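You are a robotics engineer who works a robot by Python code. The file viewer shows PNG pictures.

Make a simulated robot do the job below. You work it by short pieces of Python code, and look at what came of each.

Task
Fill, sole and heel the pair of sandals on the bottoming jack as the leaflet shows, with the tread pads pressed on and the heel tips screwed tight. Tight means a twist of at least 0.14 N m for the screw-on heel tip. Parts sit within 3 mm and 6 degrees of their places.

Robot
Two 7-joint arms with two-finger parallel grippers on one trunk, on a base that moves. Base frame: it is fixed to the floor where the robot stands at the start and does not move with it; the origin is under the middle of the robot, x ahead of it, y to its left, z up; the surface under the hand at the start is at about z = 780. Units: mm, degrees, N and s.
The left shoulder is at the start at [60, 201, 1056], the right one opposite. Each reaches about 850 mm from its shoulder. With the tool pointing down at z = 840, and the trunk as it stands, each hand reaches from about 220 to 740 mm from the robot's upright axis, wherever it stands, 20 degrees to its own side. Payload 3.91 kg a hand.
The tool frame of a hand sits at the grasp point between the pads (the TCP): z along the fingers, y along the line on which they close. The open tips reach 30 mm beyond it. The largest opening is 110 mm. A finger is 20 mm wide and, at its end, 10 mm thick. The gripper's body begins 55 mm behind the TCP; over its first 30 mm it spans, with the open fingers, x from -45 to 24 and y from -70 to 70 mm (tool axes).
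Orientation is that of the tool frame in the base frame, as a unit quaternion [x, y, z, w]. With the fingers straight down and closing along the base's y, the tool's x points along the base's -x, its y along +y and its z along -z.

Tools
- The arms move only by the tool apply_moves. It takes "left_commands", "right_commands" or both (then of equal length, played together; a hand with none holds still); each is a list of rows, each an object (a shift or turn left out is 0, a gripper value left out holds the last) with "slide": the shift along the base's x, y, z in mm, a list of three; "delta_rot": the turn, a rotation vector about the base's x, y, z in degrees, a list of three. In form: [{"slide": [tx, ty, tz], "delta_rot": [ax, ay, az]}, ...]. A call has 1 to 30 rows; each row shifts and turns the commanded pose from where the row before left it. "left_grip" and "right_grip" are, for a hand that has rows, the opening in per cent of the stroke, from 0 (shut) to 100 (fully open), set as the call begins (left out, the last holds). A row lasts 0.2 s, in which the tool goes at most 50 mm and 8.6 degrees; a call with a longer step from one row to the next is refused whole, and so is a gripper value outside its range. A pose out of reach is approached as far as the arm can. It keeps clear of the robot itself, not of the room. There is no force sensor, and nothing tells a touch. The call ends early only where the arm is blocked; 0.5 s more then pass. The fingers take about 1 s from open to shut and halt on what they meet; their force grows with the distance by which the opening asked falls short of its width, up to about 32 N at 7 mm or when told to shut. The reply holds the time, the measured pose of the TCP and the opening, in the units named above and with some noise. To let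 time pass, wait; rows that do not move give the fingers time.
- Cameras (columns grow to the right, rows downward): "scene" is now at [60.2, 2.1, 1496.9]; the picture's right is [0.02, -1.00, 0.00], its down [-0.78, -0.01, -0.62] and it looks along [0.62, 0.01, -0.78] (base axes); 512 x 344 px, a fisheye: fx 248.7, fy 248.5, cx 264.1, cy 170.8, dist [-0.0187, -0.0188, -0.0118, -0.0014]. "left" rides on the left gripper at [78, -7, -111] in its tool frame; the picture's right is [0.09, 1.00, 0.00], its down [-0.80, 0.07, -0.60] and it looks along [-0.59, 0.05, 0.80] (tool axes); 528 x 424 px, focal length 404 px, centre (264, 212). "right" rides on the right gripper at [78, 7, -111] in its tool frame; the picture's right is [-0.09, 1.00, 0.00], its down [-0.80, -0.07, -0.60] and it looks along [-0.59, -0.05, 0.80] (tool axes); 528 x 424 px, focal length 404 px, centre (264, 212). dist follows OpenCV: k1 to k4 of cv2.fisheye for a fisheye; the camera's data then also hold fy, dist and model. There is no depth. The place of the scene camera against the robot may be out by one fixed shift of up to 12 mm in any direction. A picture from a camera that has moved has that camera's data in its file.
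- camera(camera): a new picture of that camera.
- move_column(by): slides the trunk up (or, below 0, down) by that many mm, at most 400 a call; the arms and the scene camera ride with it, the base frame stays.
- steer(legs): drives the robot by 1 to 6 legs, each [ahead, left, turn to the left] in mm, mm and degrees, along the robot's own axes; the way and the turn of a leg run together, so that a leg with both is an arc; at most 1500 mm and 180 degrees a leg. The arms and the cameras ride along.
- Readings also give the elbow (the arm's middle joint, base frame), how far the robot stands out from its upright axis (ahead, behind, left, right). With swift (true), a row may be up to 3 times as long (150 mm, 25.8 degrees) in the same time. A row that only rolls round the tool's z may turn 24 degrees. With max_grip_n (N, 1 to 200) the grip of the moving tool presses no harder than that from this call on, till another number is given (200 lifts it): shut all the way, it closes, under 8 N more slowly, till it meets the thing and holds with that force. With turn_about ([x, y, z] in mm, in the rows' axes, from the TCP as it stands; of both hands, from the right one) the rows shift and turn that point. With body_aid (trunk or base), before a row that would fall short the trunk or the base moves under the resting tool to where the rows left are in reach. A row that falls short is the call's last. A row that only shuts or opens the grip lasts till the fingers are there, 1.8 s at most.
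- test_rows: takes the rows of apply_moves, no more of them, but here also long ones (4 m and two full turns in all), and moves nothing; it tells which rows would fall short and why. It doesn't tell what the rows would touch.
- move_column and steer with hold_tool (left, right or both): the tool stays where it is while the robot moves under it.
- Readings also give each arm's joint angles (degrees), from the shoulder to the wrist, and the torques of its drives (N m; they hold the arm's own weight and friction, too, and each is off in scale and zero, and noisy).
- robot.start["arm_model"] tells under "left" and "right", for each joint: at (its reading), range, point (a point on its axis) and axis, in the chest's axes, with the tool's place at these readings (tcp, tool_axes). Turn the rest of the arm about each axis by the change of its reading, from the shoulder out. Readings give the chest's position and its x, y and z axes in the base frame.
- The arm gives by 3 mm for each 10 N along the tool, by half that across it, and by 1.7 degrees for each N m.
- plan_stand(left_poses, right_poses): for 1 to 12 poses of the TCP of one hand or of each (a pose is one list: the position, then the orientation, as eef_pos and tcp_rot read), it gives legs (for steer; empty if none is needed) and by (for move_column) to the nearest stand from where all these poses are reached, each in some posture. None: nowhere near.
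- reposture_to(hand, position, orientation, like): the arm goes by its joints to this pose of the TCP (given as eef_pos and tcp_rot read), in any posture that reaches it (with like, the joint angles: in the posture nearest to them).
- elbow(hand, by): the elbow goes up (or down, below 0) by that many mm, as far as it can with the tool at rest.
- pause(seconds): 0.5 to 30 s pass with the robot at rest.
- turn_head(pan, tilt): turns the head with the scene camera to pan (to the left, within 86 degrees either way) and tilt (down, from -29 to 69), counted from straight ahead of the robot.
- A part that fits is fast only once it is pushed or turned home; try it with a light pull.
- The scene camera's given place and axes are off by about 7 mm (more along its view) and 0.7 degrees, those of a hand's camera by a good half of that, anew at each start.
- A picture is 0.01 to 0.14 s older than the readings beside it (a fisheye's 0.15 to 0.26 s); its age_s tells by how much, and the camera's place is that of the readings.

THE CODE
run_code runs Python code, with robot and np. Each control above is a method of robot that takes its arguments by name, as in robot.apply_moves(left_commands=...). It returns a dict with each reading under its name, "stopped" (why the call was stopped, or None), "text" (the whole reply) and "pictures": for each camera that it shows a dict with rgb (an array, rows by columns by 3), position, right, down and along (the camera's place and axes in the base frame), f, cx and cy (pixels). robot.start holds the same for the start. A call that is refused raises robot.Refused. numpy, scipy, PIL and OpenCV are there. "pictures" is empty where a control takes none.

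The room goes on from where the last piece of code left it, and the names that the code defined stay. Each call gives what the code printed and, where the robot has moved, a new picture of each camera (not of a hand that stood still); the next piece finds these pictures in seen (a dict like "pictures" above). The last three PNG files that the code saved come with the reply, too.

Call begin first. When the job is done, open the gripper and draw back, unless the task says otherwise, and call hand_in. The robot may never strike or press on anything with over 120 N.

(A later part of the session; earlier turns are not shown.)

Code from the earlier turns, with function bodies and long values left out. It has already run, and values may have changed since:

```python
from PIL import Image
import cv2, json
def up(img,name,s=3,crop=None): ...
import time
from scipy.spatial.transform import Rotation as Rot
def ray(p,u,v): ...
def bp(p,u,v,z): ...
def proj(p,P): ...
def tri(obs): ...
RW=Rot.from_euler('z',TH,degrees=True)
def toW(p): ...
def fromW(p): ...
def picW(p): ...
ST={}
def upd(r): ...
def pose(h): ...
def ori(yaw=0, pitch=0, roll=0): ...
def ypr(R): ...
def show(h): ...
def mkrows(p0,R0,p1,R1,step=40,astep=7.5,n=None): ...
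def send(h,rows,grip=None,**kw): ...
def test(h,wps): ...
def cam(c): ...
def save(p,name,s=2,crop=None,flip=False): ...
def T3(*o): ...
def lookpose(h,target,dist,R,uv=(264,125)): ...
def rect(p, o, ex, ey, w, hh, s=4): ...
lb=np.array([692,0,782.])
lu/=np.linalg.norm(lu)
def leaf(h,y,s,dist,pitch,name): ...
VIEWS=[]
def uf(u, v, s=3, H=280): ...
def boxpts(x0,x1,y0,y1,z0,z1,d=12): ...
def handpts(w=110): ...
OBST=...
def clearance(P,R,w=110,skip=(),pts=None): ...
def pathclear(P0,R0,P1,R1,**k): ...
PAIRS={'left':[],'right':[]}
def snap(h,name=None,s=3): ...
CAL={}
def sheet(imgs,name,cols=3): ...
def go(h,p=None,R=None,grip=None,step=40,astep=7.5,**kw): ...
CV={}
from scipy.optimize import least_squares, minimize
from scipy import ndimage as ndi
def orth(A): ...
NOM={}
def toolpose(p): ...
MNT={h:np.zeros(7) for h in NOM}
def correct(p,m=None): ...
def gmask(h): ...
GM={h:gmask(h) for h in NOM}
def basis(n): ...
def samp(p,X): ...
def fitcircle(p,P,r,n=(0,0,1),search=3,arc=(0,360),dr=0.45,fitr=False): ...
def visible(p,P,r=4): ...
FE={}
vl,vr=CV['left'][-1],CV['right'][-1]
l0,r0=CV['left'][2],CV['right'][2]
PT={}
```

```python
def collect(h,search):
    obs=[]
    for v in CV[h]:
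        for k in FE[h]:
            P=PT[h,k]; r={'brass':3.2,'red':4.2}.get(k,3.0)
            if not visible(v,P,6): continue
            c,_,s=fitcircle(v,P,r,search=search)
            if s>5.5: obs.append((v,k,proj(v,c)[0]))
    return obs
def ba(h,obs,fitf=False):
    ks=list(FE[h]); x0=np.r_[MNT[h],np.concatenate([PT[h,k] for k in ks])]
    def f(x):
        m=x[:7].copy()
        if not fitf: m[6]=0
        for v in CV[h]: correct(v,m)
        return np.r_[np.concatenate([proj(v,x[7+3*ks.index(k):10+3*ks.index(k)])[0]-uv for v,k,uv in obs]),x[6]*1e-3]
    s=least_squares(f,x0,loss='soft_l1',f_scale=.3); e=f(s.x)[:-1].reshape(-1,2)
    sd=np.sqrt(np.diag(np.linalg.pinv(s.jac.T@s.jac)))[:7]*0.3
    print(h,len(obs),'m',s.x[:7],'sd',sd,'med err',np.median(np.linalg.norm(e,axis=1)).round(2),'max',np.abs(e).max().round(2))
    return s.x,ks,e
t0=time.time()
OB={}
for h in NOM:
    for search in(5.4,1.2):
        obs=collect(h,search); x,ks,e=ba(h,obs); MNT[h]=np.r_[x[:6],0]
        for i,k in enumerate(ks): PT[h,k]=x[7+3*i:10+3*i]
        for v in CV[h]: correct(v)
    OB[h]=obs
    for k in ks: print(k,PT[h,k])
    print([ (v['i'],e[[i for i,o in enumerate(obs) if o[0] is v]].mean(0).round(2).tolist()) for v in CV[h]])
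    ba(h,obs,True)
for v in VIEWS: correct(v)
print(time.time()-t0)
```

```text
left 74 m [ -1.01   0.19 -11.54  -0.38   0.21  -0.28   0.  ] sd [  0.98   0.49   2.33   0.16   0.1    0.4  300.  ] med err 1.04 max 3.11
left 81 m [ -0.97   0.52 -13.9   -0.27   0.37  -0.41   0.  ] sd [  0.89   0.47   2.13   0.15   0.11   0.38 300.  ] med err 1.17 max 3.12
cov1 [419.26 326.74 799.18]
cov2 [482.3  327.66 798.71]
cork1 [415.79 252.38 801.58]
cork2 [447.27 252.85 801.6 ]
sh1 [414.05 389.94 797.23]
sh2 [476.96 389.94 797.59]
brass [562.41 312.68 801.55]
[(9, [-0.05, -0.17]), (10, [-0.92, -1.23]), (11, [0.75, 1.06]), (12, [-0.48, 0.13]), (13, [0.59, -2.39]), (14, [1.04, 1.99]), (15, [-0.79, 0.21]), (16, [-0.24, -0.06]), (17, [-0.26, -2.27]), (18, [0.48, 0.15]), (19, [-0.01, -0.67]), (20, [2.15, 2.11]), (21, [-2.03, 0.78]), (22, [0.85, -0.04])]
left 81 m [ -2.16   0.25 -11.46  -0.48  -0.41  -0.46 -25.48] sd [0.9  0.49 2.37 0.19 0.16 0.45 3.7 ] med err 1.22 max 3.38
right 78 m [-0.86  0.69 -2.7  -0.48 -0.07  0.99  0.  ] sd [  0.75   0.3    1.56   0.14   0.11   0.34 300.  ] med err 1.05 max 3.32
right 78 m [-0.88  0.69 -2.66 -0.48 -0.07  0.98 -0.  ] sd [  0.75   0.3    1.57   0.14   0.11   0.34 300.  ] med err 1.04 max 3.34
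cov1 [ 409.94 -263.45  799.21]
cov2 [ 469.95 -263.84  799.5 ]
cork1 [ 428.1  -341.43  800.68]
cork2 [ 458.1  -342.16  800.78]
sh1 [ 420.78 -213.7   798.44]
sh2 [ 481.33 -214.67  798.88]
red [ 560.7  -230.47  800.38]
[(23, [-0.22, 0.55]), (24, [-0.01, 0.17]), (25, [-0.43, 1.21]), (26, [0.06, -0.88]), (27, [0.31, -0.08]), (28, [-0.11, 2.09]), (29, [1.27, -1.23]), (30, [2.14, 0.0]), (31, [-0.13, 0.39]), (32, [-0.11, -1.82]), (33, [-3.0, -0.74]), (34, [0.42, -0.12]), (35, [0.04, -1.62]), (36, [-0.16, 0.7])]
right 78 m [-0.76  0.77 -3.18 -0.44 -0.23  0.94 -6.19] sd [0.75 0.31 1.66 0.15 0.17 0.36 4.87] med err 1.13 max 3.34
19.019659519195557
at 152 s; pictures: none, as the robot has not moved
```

```python
h='right'
R=ori(0,-10); go(h,lookpose(h,(455,-280,799),240,R),R)
log=[];cmd=np.zeros(3)
steps=[(0,0,0)]*2+[(1,0,0)]*4+[(0,1,0)]*4+[(-1,0,0)]*4+[(0,-1,0)]*4+[(0,0,0)]+[(10,0,0),(0,10,0),(-10,0,0),(0,-10,0)]
for d in steps:
    send(h,[{'slide':list(RW.apply(np.array(d,float)))}]); cmd=cmd+d
    upd(robot.pause(seconds=0.5)); v=correct(snap(h))
    e=np.mean([fitcircle(v,PT[h,k],3.0,search=2.4)[0]-PT[h,k] for k in('cov1','cov2','cork1','cork2')],0)
    log.append((cmd.copy(),pose(h)[0],v['tool'][0],v['tool'][0]-e,ypr(pose(h)[1]),ypr(v['tool'][1]),v))
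b=np.mean([l[3]-l[0] for l in log],0)
for l in log: print(l[0],'read',l[1]-b-l[0],'cam',l[2]-b-l[0],'img',(l[3]-b-l[0])[:2],l[4],l[5])
```

```text
[0. 0. 0.] read [-1.45  0.2  -0.46] cam [-1.09  0.02 -0.32] img [-0.53  0.28] [  0.21 -10.31   0.41] [  0.07 -10.24   0.25]
[0. 0. 0.] read [-1.45  0.2  -0.46] cam [-1.02 -0.02 -0.33] img [-0.54  0.27] [  0.21 -10.31   0.41] [  0.07 -10.25   0.25]
[1. 0. 0.] read [ 0.08  0.09 -1.66] cam [ 0.75  0.57 -0.06] img [-0.15  0.23] [  0.21 -10.31   0.41] [ -0.03 -10.29   0.23]
[2. 0. 0.] read [-0.55 -0.05  0.04] cam [-0.8  -0.52 -0.38] img [-0.09  0.1 ] [  0.21 -10.31   0.41] [ -0.03 -10.3    0.23]
[3. 0. 0.] read [ 0.93  0.28 -0.16] cam [ 0.73  0.57 -1.03] img [ 0.07 -0.05] [  0.21 -10.31   0.41] [  0.03 -10.35   0.23]
[4. 0. 0.] read [0.15 0.84 0.04] cam [0.6  0.7  0.74] img [-0.17 -0.14] [  0.21 -10.31   0.41] [  0.04 -10.37   0.37]
[4. 1. 0.] read [-0.63 -0.51 -0.26] cam [ 0.18 -0.25 -1.94] img [-0.  -0.2] [  0.21 -10.31   0.41] [  0.09 -10.36   0.27]
[4. 2. 0.] read [0.54 1.26 0.24] cam [-1.04 -0.73 -0.23] img [-0.31 -0.18] [  0.21 -10.31   0.41] [  0.11 -10.34   0.35]
[4. 3. 0.] read [ 0.05  0.66 -0.06] cam [-0.8  -0.91 -0.14] img [0.1  0.43] [  0.21 -10.31   0.41] [  0.04 -10.36   0.26]
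[4. 4. 0.] read [ 0.37 -0.35  0.74] cam [0.01 0.52 0.54] img [-0.15  0.12] [  0.21 -10.31   0.41] [  0.03 -10.27   0.41]
[3. 4. 0.] read [-1.76  0.42 -0.56] cam [-0.72 -1.01 -0.08] img [0.19 0.19] [  0.21 -10.31   0.41] [ -0.01 -10.4    0.29]
[2. 4. 0.] read [-0.76  0.42 -0.66] cam [ 0.27 -1.01 -0.08] img [1.18 0.2 ] [  0.21 -10.31   0.41] [ -0.01 -10.4    0.29]
[1. 4. 0.] read [ 0.78 -0.97  0.14] cam [ 1.56  0.64 -0.16] img [0.33 0.  ] [  0.21 -10.31   0.41] [  0.02 -10.26   0.42]
[0. 4. 0.] read [-0.56  0.47 -0.16] cam [-0.24 -0.8   1.12] img [ 0.   -0.64] [  0.21 -10.31   0.41] [  0.03 -10.29   0.34]
[0. 3. 0.] read [-0.56  1.47 -0.06] cam [-0.23  0.21  1.22] img [0.01 0.37] [  0.21 -10.31   0.41] [  0.03 -10.29   0.34]
[0. 2. 0.] read [ 0.17  0.47 -0.66] cam [-0.27 -0.7   1.25] img [-0.05  0.31] [  0.21 -10.31   0.41] [  0.08 -10.27   0.31]
[0. 1. 0.] read [ 0.6  -0.19 -0.86] cam [ 0.55 -0.88 -1.22] img [0.33 0.01] [  0.21 -10.31   0.41] [  0.03 -10.33   0.3 ]
[0. 0. 0.] read [-1.24 -0.63 -0.86] cam [-0.73 -0.48  0.14] img [0.21 0.03] [  0.21 -10.31   0.41] [ -0.03 -10.37   0.34]
[0. 0. 0.] read [-1.2  -0.54 -0.86] cam [-0.75 -0.48  0.14] img [0.18 0.07] [  0.21 -10.31   0.41] [ -0.03 -10.38   0.34]
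[10.  0.  0.] read [-0.93  0.55 -0.06] cam [ 0.55 -0.76  1.3 ] img [-0.55  0.09] [  0.21 -10.31   0.41] [  0.02 -10.32   0.28]
[10. 10.  0.] read [-0.62 -1.1   0.14] cam [ 0.62 -0.84 -0.24] img [-0.13 -0.5 ] [  0.21 -10.31   0.41] [  0.06 -10.36   0.27]
[ 0. 10.  0.] read [ 0.69 -0.87  0.84] cam [ 0.46 -0.57  0.17] img [ 0.19 -0.4 ] [  0.09 -10.34   0.29] [  0.01 -10.24   0.31]
[0. 0. 0.] read [ 1.47 -0.28 -0.36] cam [ 0.6  -0.7  -0.41] img [-0.11 -0.61] [  0.1  -10.2    0.38] [  0.04 -10.32   0.27]
at 175 s; pictures: scene, right
```

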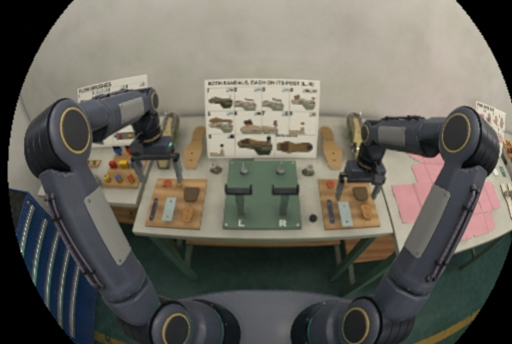

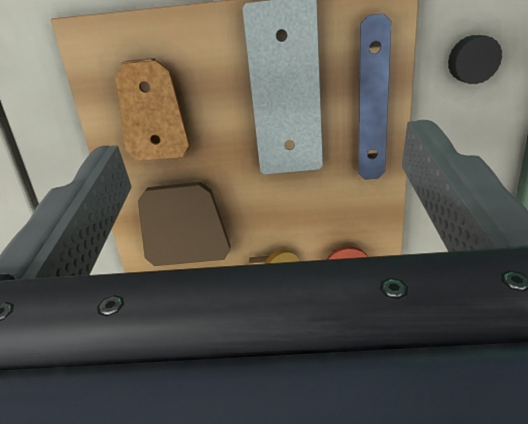

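```python
def ba2(h,obs,views,dists=(),fitf=False,spos=0.7):
    ks=sorted({o[1] for o in obs}); nv=len(views); idx={id(v):i for i,v in enumerate(views)}
    x0=np.r_[MNT[h],np.concatenate([PT[h,k] for k in ks]),np.zeros(6*nv)]
    vi=np.array([idx[id(o[0])] for o in obs]); ki=np.array([ks.index(o[1]) for o in obs]); UV=np.array([o[2] for o in obs])
    TP=np.array([v['tool'][0] for v in views]); TR=Rot.concatenate([v['tool'][1] for v in views]); c,A=NOM[h]
    def f(x):
        m=x[:7]; X=x[7:7+3*len(ks)].reshape(-1,3); d=x[7+3*len(ks):].reshape(nv,6)
        Rr=Rot.from_rotvec(d[:,3:],degrees=True)*TR
        pc=TP+TR.apply(c)+d[:,:3]+Rr.apply(m[:3]); Am=Rot.from_rotvec(m[3:6],degrees=True).apply(A)
        Y=Rr[vi].inv().apply(X[ki]-pc[vi])@Am.T
        e=(Y[:,:2]/Y[:,2:]*(404.5+(m[6] if fitf else 0))+[264,212]-UV).ravel()/0.15
        e=np.sign(e)*np.sqrt(2*(np.sqrt(1+e**2)-1))
        return np.r_[e,d[:,:3].ravel()/spos,d[:,3:].ravel()/0.06,m[:3]/3,m[3:6]/0.5,m[6]/10,[(np.linalg.norm(X[ks.index(a)]-X[ks.index(b)])-L)/0.05 for a,b,L in dists]]
    s=least_squares(f,x0); sd=np.sqrt(np.diag(np.linalg.pinv(s.jac.T@s.jac)))[:7]
    X=s.x[7:7+3*len(ks)].reshape(-1,3); d=s.x[7+3*len(ks):].reshape(nv,6)
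    print(h,'m',s.x[:7],'sd',sd,'px',(np.median(np.abs(s.fun[:2*len(obs)]))*.15).round(3),'dstd',d.std(0))
    D=dict(zip(ks,X)); print([round(float(np.linalg.norm(D[a]-D[b])),2) for a,b in(('cov1','cov2'),('sh1','sh2'),('cork1','cork2'))])
    return s.x[:7],D,d
DS=[('cov1','cov2',60),('sh1','sh2',60),('cork1','cork2',30)]
for h in NOM:
    MNT[h]=np.zeros(7)
    ba2(h,OB[h],CV[h]); ba2(h,OB[h],CV[h],fitf=True); m,D,d=ba2(h,OB[h],CV[h],DS)
    MNT[h]=np.r_[m[:6],0]
    for k in D: PT[h,k]=D[k]; print(k,D[k])
FG={}
for h,y in(('left',170),('right',-300)):
    go(h,[520,y*1.0,1020] if h=='right' else [470,300,1020],ori(0,0)); FG[h]=[]
    for g in(100,50,15,0):
        send(h,[{}],grip=g); upd(robot.pause(seconds=0.5)); FG[h].append(correct(snap(h))); print(h,g,ST[h+'_gripper_width'])
    sheet([cv2.resize(v['rgb'][90:280,40:490],None,fx=1.75,fy=1.75,interpolation=cv2.INTER_CUBIC) for v in FG[h]],h+'.png',2)
```

```text
left m [-2.95  1.11 -1.92 -0.51 -0.15  0.15 -0.  ] sd [ 0.74  0.46  1.51  0.06  0.06  0.19 10.  ] px 0.04 dstd [0.66 0.63 0.56 0.03 0.03 0.03]
[60.7, 61.0, 30.36]
left m [-2.83  1.07 -1.77 -0.5  -0.13  0.12  1.93] sd [0.74 0.46 1.51 0.06 0.06 0.19 1.29] px 0.037 dstd [0.65 0.64 0.56 0.02 0.03 0.03]
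[60.43, 60.73, 30.24]
left m [-4.26  1.17  0.64 -0.51 -0.15  0.14  0.  ] sd [ 0.35  0.45  0.83  0.06  0.06  0.19 10.  ] px 0.048 dstd [0.66 0.6  0.66 0.03 0.03 0.03]
[59.97, 60.05, 29.99]
brass [557.29 311.04 801.52]
cork1 [417.47 255.46 800.07]
cork2 [447.46 255.54 800.05]
cov1 [421.37 325.92 798.7 ]
cov2 [481.34 326.17 798.23]
sh1 [416.89 385.4  797.18]
sh2 [476.94 385.7  797.53]
right m [-0.99 -0.3  -0.65 -0.14 -0.13 -0.24  0.  ] sd [ 0.78  0.48  1.53  0.07  0.08  0.18 10.  ] px 0.035 dstd [0.59 0.42 0.51 0.02 0.02 0.04]
[59.78, 60.07, 29.86]
right m [-0.98 -0.31 -0.64 -0.14 -0.12 -0.24  0.11] sd [0.78 0.48 1.53 0.07 0.08 0.18 1.39] px 0.035 dstd [0.59 0.42 0.51 0.02 0.02 0.04]
[59.76, 60.05, 29.85]
right m [-0.71 -0.13 -1.18 -0.13 -0.13 -0.19 -0.  ] sd [ 0.39  0.48  0.84  0.07  0.08  0.18 10.  ] px 0.037 dstd [0.59 0.42 0.5  0.02 0.02 0.04]
[59.96, 60.06, 29.96]
cork1 [ 429.34 -342.02  800.15]
cork2 [ 459.3  -342.13  800.25]
cov1 [ 409.64 -264.61  798.19]
cov2 [ 469.59 -263.74  798.45]
red [ 559.51 -228.89  799.92]
sh1 [ 419.54 -214.95  797.78]
sh2 [ 479.6  -214.48  797.76]
left 100 110.0
left 50 54.8
left 15 15.7
left 0 0.2
right 100 110.0
right 50 54.7
right 15 16.6
right 0 0.0
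at 189 s; pictures: scene, right, left, left.png, right.png
```

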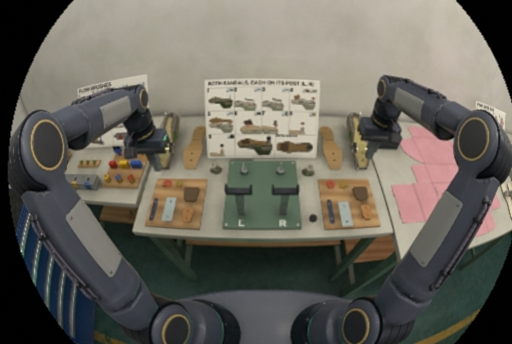

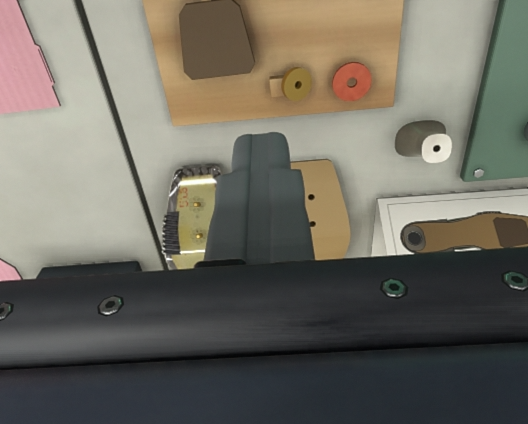

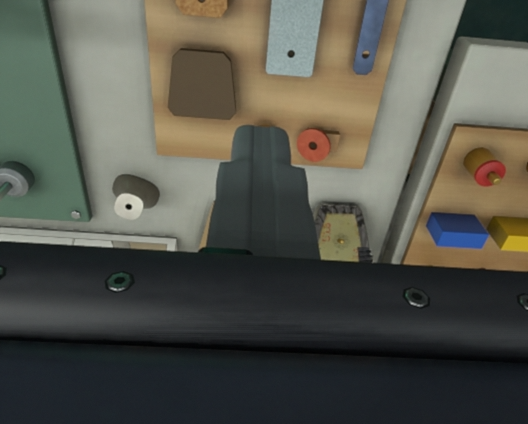

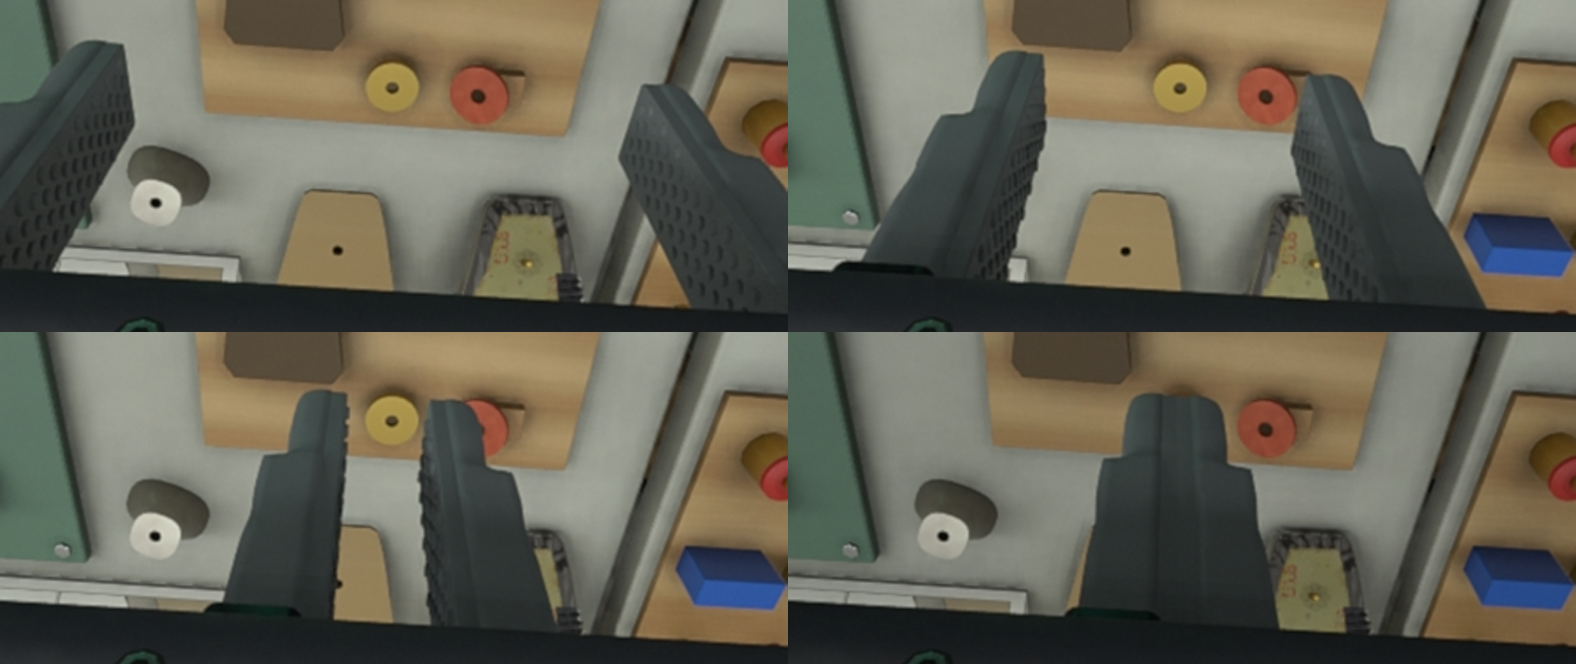

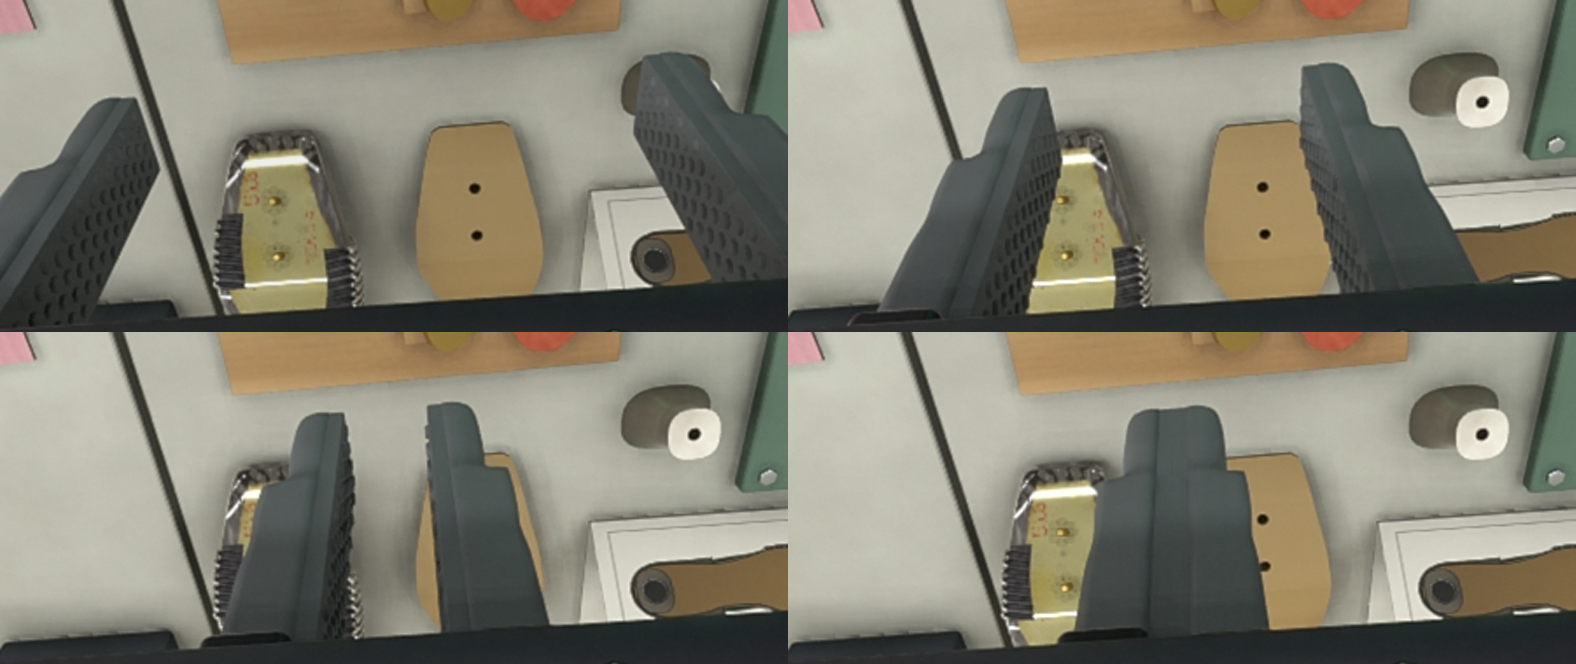

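```python
for v in VIEWS: correct(v)
def t2w(v,X): return v['tool'][0]+v['tool'][1].apply(X)
def w2t(v,X): return v['tool'][1].inv().apply(np.array(X)-v['tool'][0])
def mark(v,pts,name=None,crop=(0,0,528,280),s=3,col=(255,0,0),lines=(),flip=False,rad=3):
    x0,y0,x1,y1=crop; img=cv2.resize(v['rgb'][y0:y1,x0:x1],None,fx=s,fy=s,interpolation=cv2.INTER_CUBIC).copy()
    f=lambda P:((proj(v,P)-[x0,y0]+.5)*s-.5)
    if len(pts):
        for u in f(pts): cv2.circle(img,tuple((u*16).round().astype(int).tolist()),rad*16,col,1,cv2.LINE_AA,4)
    for k,L in enumerate(lines):
        c=[(0,255,0),(255,0,255),(0,255,255),(255,255,0)][k%4]
        cv2.polylines(img,[(f(L)*16).round().astype(np.int32)],False,c,1,cv2.LINE_AA,4)
    if flip: img=np.ascontiguousarray(img[::-1,::-1])
    if name: Image.fromarray(img).save(name)
    return img
ims=[]
for h in FG:
    v=FG[h][0]; X=t2w(v,[[x,y,z] for x in(-10,10) for y in(-55,55) for z in(30,0)])
    ims+= [mark(v,X,crop=(60,100,160,240),s=4),mark(v,X,crop=(370,100,470,240),s=4)]
sheet(ims,'a.png',4)
CMD={h:pose(h) for h in NOM}; RES={h:[] for h in NOM}
def resync(h):
    CMD[h]=pose(h); RES[h]=[]
def send(h,rows,grip=None,**kw):
    r=None
    for i in range(0,len(rows),30):
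        a={h+'_commands':rows[i:i+30]}
        if grip is not None: a[h+'_grip']=float(grip)
        r=upd(robot.apply_moves(**a,**kw))
        P,R=CMD[h]
        for q in rows[i:i+30]:
            P=P+RW.inv().apply(q.get('slide',[0,0,0])); R=Rot.from_rotvec(RW.inv().apply(q.get('delta_rot',[0,0,0])),degrees=True)*R
        CMD[h]=(P,R)
        if r.get('stopped') or 'short' in r['text'] or 'reach' in r['text']:
            print('TEXT',r['text'][:400]); resync(h); r['bad']=True; break
    return r
def resid(h,pr=None):
    P,R=pr or pose(h); return np.r_[P-CMD[h][0],(R*CMD[h][1].inv()).as_rotvec(degrees=True)]
def go(h,p=None,R=None,grip=None,step=40,astep=7.5,free=True,**kw):
    p0,R0=CMD[h]
    if p is None:p=p0
    if R is None:R=R0
    r=send(h,mkrows(p0,R0,p,R,step,astep),grip,**kw)
    e=resid(h)
    if free and (np.linalg.norm(e[:3])>4 or np.linalg.norm(e[3:])>1.5): print('off target',h,e)
    if r.get('bad'): raise RuntimeError('move stopped or short')
    return r
def rel(h,d,**k): return go(h,CMD[h][0]+np.array(d,float),**k)
def snap(h,name=None,s=3,free=True,wait=0.5):
    if wait: upd(robot.pause(seconds=wait))
    p=cam(h); p['h']=h; p['i']=len(VIEWS); VIEWS.append(p); p['w']=ST[h+'_gripper_width']; p['read']=pose(h); p['cmd']=CMD[h]
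    correct(p); p['camtool']=p['tool']
    e=np.r_[(resid(h)[:3]+resid(h,p['tool'])[:3])/2,resid(h,p['tool'])[3:]]; p['res']=e
    if free: RES[h].append(e)
    p['tool']=((p['tool'][0]+p['read'][0])/2,p['tool'][1]); correct(p)
    if name: save(p,name,s,(0,0,528,280),flip=True)
    return p
def recenter(h):
    m=np.mean(RES[h],0); P,R=CMD[h]; CMD[h]=(P+m[:3],Rot.from_rotvec(m[3:],degrees=True)*R); RES[h]=[e-m for e in RES[h]]; return m
def look(h,t,d,R,name=None,minc=25,uv=(264,125),skip=(),**k):
    P=lookpose(h,t,d,R,uv); c=pathclear(*CMD[h],P,R,skip=skip)
    if c[0]<minc: raise RuntimeError('clearance %s at %s'%(c,P))
    go(h,P,R,**k); return snap(h,name)
send('left',[{}],grip=100);send('right',[{}],grip=100)
for h,t,d,R in [('left',(760,394,830),300,ori(55,20)),('left',(900,330,780),330,ori(0,5)),('left',(850,150,800),330,ori(-50,10)),('left',(760,394,830),260,ori(-45,15))]:
    P=lookpose(h,t,d,R); print(P,clearance(P,R)); test(h,[(P,R)])
```

```text
[706.85 311.56 967.72] (11.1, 'lastL')
every row is in reach
[826.26 325.17 964.52] (8.8, 'lastL')
left hand would fall short: row 1 (row 1: joint 4 at its end (1 is at the shoulder); short by 129.0 mm and 1.0 degrees; no clear posture reaches the last pose from here; it does with the base 200.0 mm ahead and 0.0 to the left; with body_aid the robot looks for a place from which the rows are in reach)
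[788.75 215.49 977.39] (12.2, 'leaflet')
left hand would fall short: row 1 (row 1: joint 4 at its end (1 is at the shoulder); short by 76.0 mm and 11.0 degrees; no clear posture reaches the last pose from here; it does with the base 200.0 mm ahead and 0.0 to the left; with body_aid the robot looks for a place from which the rows are in reach)
[715.76 435.   944.83] (0.0, 'lastL')
left hand would fall short: row 1 (row 1: joint 4 at its end (1 is at the shoulder); short by 32.0 mm and 5.0 degrees; no clear posture reaches the last pose from here; it does with the base 100.0 mm ahead and 0.0 to the left; it does with the tool turned by [26.0, -12.0, 8.0] degrees about the base axes; with body_aid the robot looks for a place from which the rows are in reach)
at 192 s; pictures: scene, right, left, a.png
```

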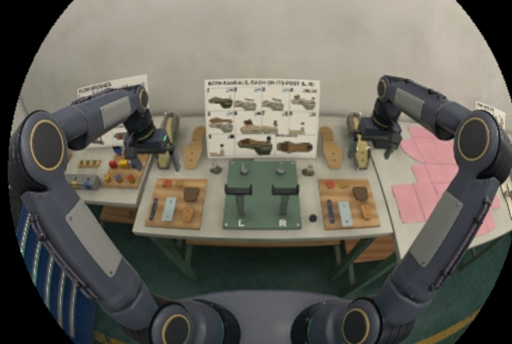

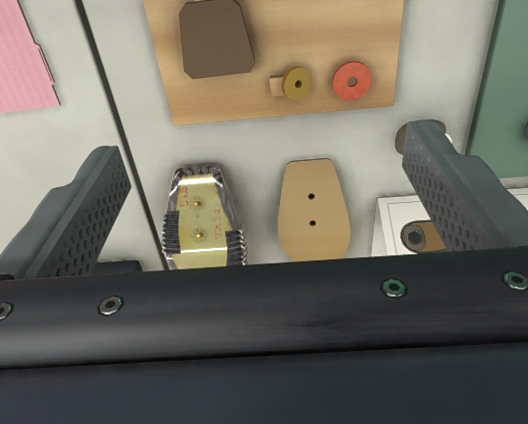

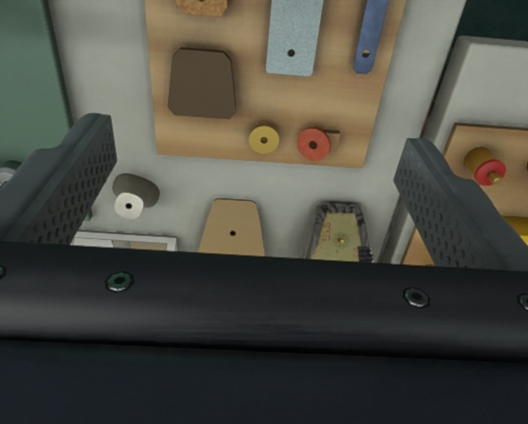

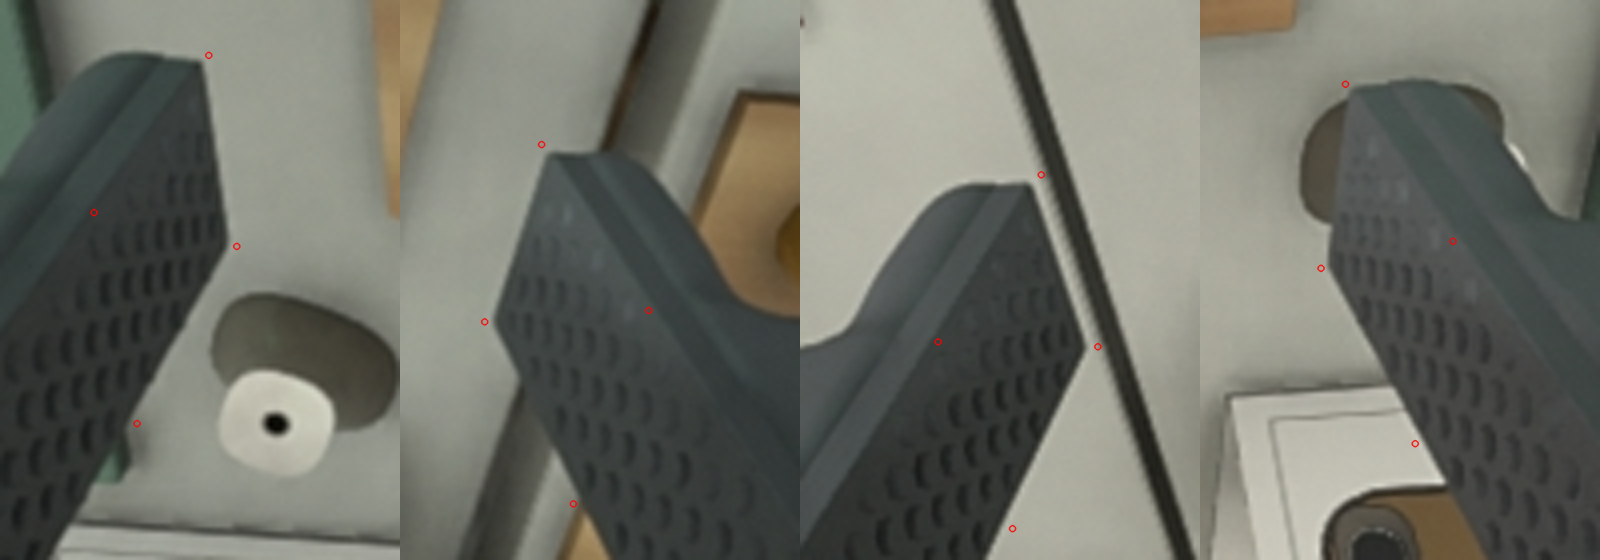

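```python
v=CV['right'][6]; 
for z in(200,300,400): print(z,bp(v,410,102,z),bp(v,500,82,z))
v=CV['right'][10]
for z in(200,300,400): print(z,bp(v,110,45,z),bp(v,5,62,z))
P=[400,-200,1050];R=ori(-90,-25); print(pathclear(*CMD['right'],P,R))
go('right',P,R); snap('right','a.png',2)
go('right',[330,-200,1050],ori(0,-15)); snap('right','b.png',2)
print(RES['right'])
```

```text
200 [ 177.81 -211.83  200.  ] [   3.07 -236.17  200.  ]
300 [ 209.25 -225.71  300.  ] [  55.03 -247.19  300.  ]
400 [ 240.68 -239.58  400.  ] [ 106.99 -258.21  400.  ]
200 [ 303.42 -557.84  200.  ] [ 160.49 -718.49  200.  ]
300 [ 314.61 -515.43  300.  ] [ 189.24 -656.34  300.  ]
400 [ 325.79 -473.03  400.  ] [ 217.99 -594.2   400.  ]
(94.0, 'lastR')
[array([ 1.1 ,  0.67,  0.51, -0.13,  0.58,  0.4 ]), array([ 2.41, -0.3 , -0.  , -0.53,  0.04, -0.13])]
at 199 s; pictures: scene, right, a.png, b.png
```

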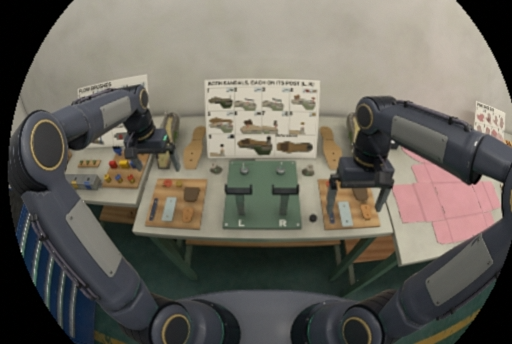

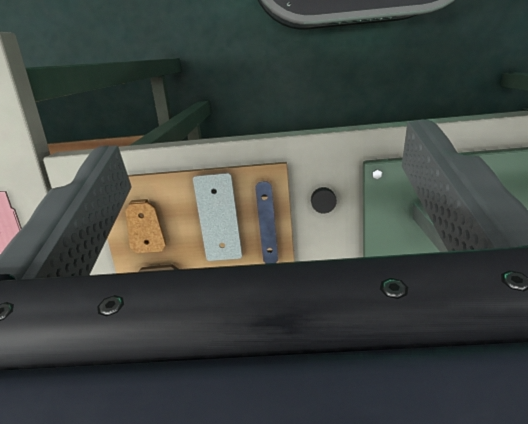

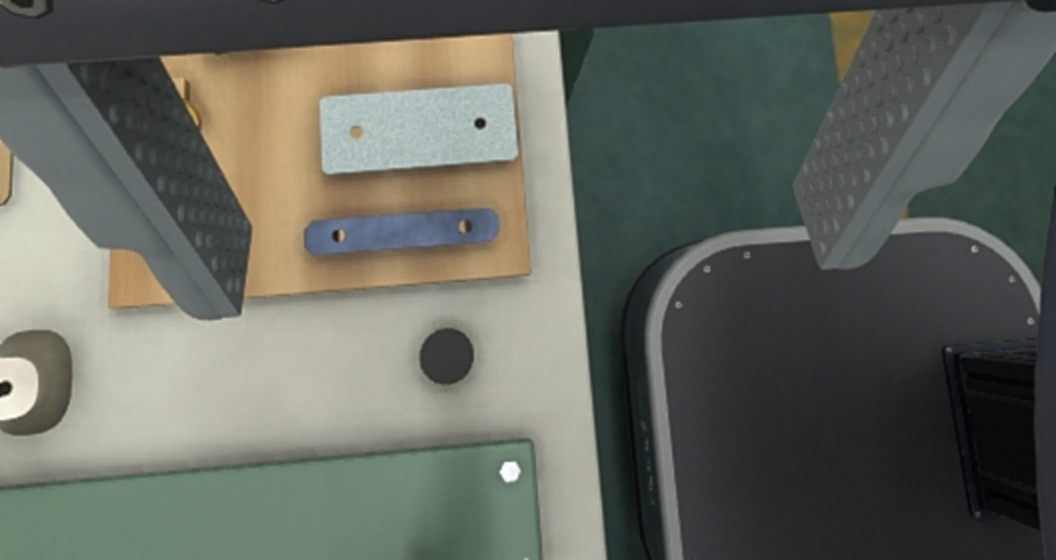

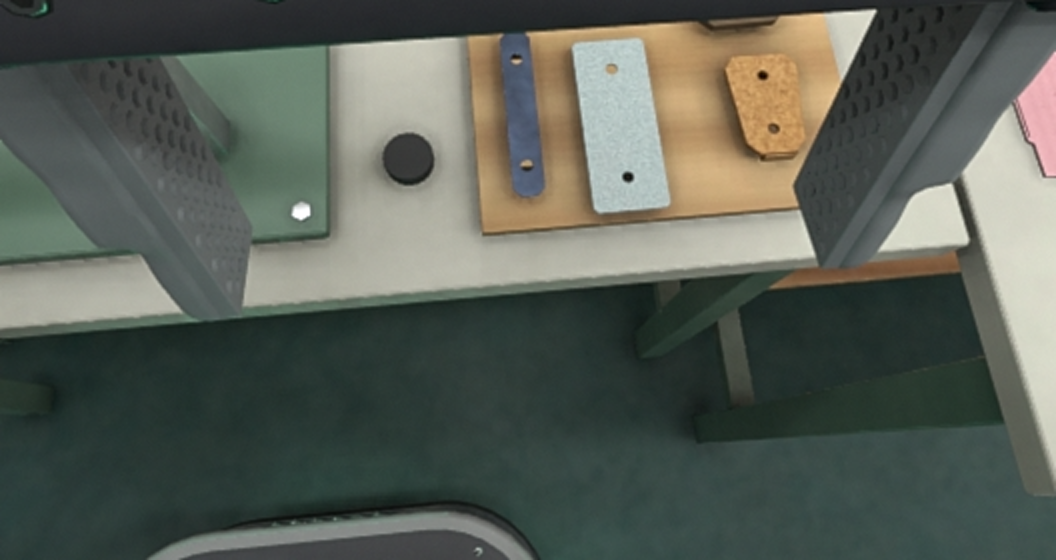

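```python
r=upd(robot.steer(legs=[[100,0,0]])); print(r['robot x, y, heading'],r['stopped'])
for h in NOM: resync(h)
go('right',[560,-300,1060],ori(0,0))
for h,t,d,R in [('left',(900,340,780),400,ori(0,0)),('left',(850,170,790),400,ori(-55,5)),('left',(760,394,820),300,ori(60,20)),('right',(900,-330,780),400,ori(0,0)),('right',(850,-150,790),400,ori(55,5))]:
    P=lookpose(h,t,d,R); print(P,clearance(P,R)); test(h,[(P,R)])
```

```text
[159.3, -125.6, 20.8] None
[ 813.75  332.63 1033.96] (44.7, 'leaflet')
left hand would fall short: row 1 (row 1: joint 4 at its end (1 is at the shoulder); short by 40.0 mm and 0.0 degrees; no clear posture reaches the last pose from here; it does with the base 100.0 mm ahead and 0.0 to the left; it does with the tool turned by [27.0, -12.0, 0.0] degrees about the base axes; with body_aid the robot looks for a place from which the rows are in reach)
[ 781.99  254.29 1035.48] (54.8, 'leaflet')
every row is in reach
[714.23 307.25 957.72] (4.7, 'lastL')
every row is in reach
[ 815.15 -320.79 1032.03] (52.0, 'leaflet')
right hand would fall short: row 1 (row 1: joint 4 at its end (1 is at the shoulder); short by 42.0 mm and 0.0 degrees; no clear posture reaches the last pose from here; it does with the base 100.0 mm ahead and 0.0 to the left; it does with the tool turned by [11.0, -28.0, 0.0] degrees about the base axes; with body_aid the robot looks for a place from which the rows are in reach)
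[ 781.38 -231.95 1033.68] (54.3, 'leaflet')
every row is in reach
at 203 s; pictures: scene, right, left
```

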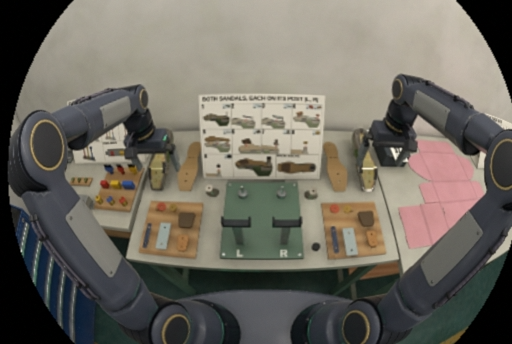

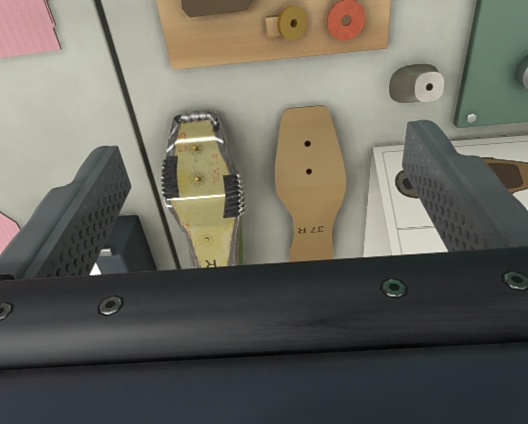

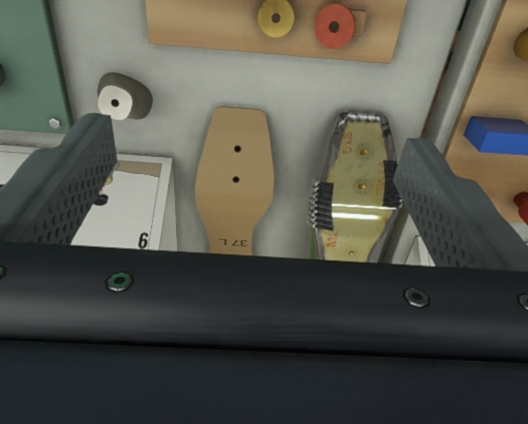

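```python
ims=[]
for h,sg,y0 in(('left',1,0),('right',-1,20)):
    for P,R in [([760,sg*335+y0,1040],ori(0,5)),([765,sg*300+y0,1020],ori(-sg*65,22))]:
        print(h,pathclear(*CMD[h],P,R))
        go(h,P,R); v=snap(h); ims.append(mark(v,[],s=1.5,flip=True))
    go(h,[650,sg*320,1050],ori(0,10))
sheet(ims,'a.png',2)
print(RES)
```

```text
left (66.2, 'lastL')
left (65.6, 'lastL')
right (81.9, 'leaflet')
right (66.4, 'lastR')
{'left': [array([-0.83,  0.2 , -0.05, -0.1 ,  0.01,  0.03]), array([-0.29, -0.18,  1.08,  0.03, -0.12,  0.02])], 'right': [array([-0.03, -0.29, -1.02, -0.27,  0.  , -0.07]), array([-1.27, -0.88, -1.1 ,  0.09, -0.02,  0.  ])]}
at 217 s; pictures: scene, right, left, a.png
```

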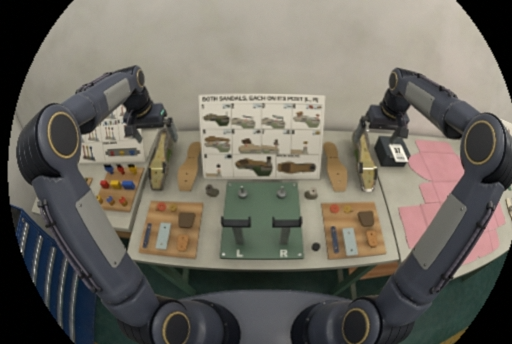

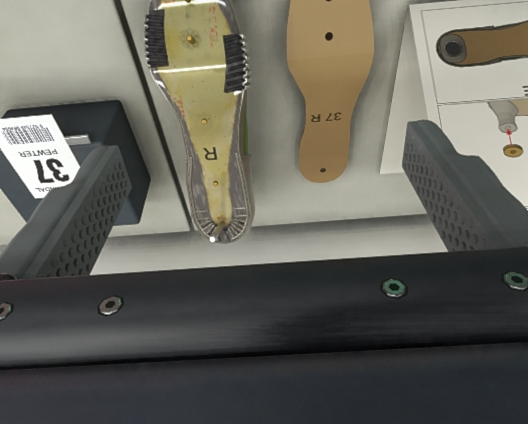

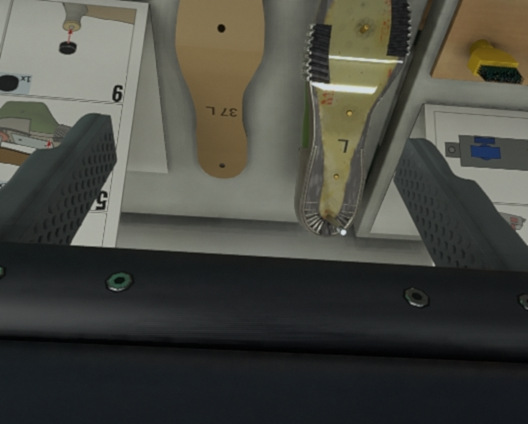

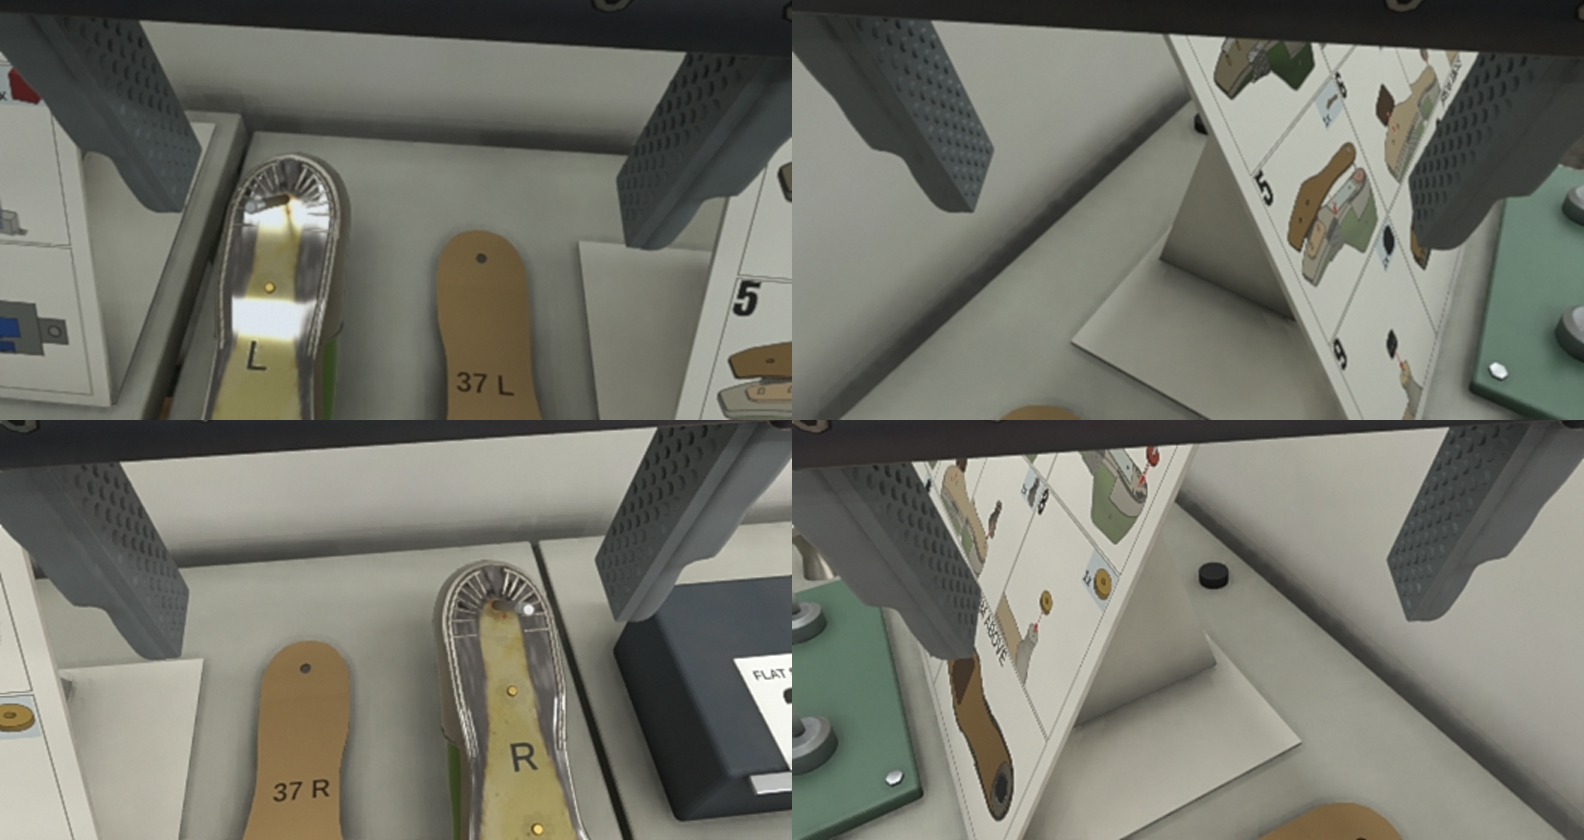

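```python
A,B,C,D=VIEWS[-4:]
def u15(x,y): return uf(x%792,y%420,1.5)
print('tip',tri([(B,*u15(1207,120)),(D,*u15(1213,570))]), bp(D,*u15(1213,570),793),bp(D,*u15(1213,581),781))
ZT=780
for n,v,pts in [('backedge',A,[(255,131),(620,156)]),('backedge',B,[(840,405),(1185,110)]),('backedge',C,[(190,567),(530,541)]),('backedge',D,[(1200,522),(1560,830)]),
   ('plateL',B,[(1073,342),(1160,258),(1295,322)]),('plateR',D,[(1301,742),(1216,663),(1085,725)]),('plate',A,[(580,241)]),('plate',C,[(203,659)])]:
    print(n,[bp(v,*u15(*q),ZT).round(1).tolist() for q in pts])
print(tri([(A,*u15(580,241)),(B,*u15(1073,342))]),tri([(C,*u15(203,659)),(D,*u15(1301,742))]))
save(B,'a.png',4,(130,100,400,280),flip=True);save(D,'b.png',4,(130,60,400,280),flip=True)
```

```text
tip (array([924.44, -23.56, 789.53]), [0.6, 0.6]) [922.76 -27.22 793.  ] [922.97 -26.6  781.  ]
backedge [[957.9, 461.7, 780.0], [958.0, 186.0, 780.0]]
backedge [[966.8, 317.7, 780.0], [957.0, -40.6, 780.0]]
backedge [[962.9, -175.9, 780.0], [965.1, -436.8, 780.0]]
backedge [[963.2, 63.5, 780.0], [965.5, -308.7, 780.0]]
plateL [[883.8, 222.3, 780.0], [874.9, 137.3, 780.0], [773.5, 139.7, 780.0]]
plateR [[883.8, -194.2, 780.0], [874.7, -109.3, 780.0], [773.4, -112.4, 780.0]]
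plate [[884.4, 223.7, 780.0]]
plate [[883.8, -195.3, 780.0]]
(array([880.82, 225.45, 785.9 ]), [0.2, 0.2]) (array([ 881.64, -196.45,  783.79]), [0.1, 0.1])
at 217 s; pictures: a.png, b.png
```

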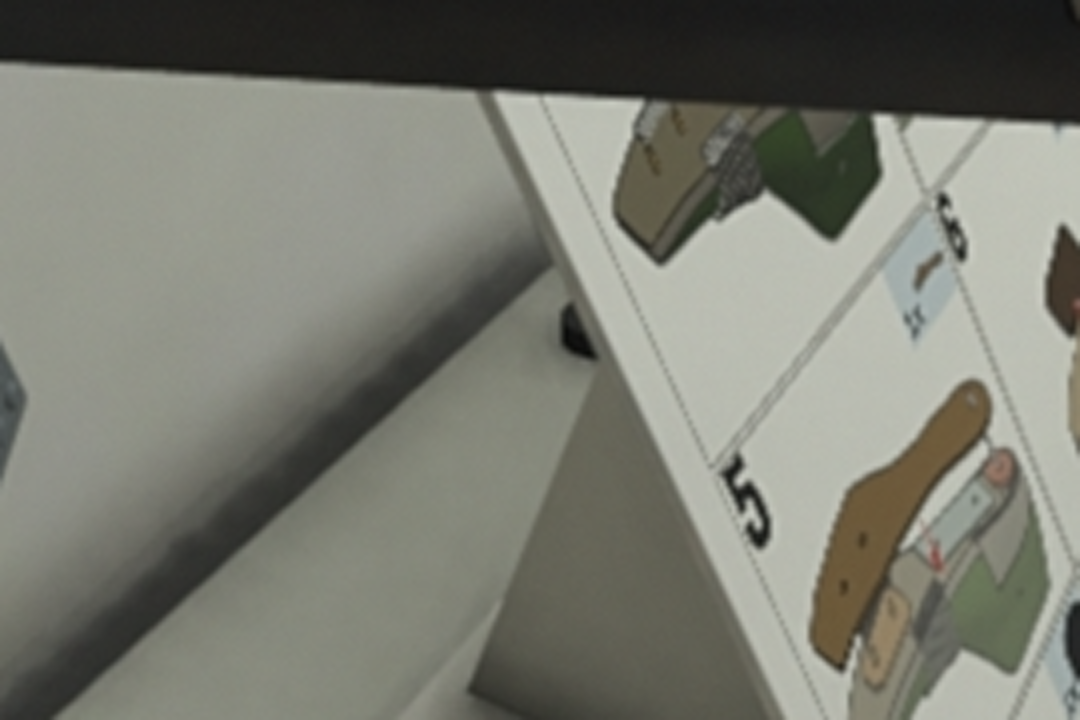

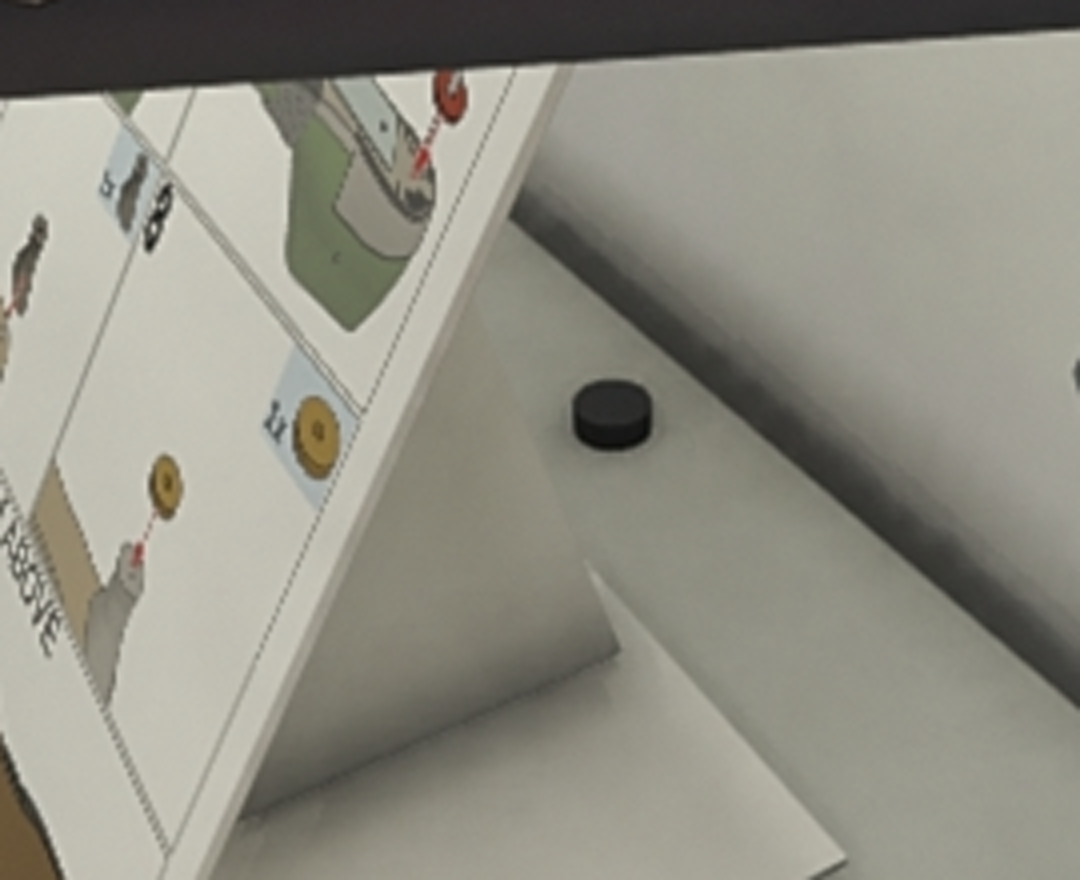

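```python
WV=[]
h='right'
for P,R in [([720,-330,1080],ori(0,25)),([720,-430,1080],ori(0,25)),([740,-330,1000],ori(35,25)),([775,-330,1000],ori(75,40))]:
    print(h,pathclear(*CMD[h],P,R)); 
    t=test(h,[(P,R)])
    if 'every row' not in t['text']: continue
    go(h,P,R); WV.append(snap(h))
sheet([mark(v,[],s=1.5,flip=True) for v in WV],'a.png',2)
go(h,[650,-320,1050],ori(0,10))
upd(robot.turn_head(pan=-50,tilt=30)); SA=cam('scene'); save(SA,'b.png',3)
upd(robot.turn_head(pan=50,tilt=30)); SB=cam('scene'); save(SB,'c.png',3)
upd(robot.turn_head(pan=0,tilt=55));
```

```text
right (93.7, 'lastR')
every row is in reach
right (123.6, 'lastR')
every row is in reach
right (43.6, 'lastR')
every row is in reach
right (42.7, 'lastR')
every row is in reach
at 232 s; pictures: scene, a.png, b.png, c.png
```

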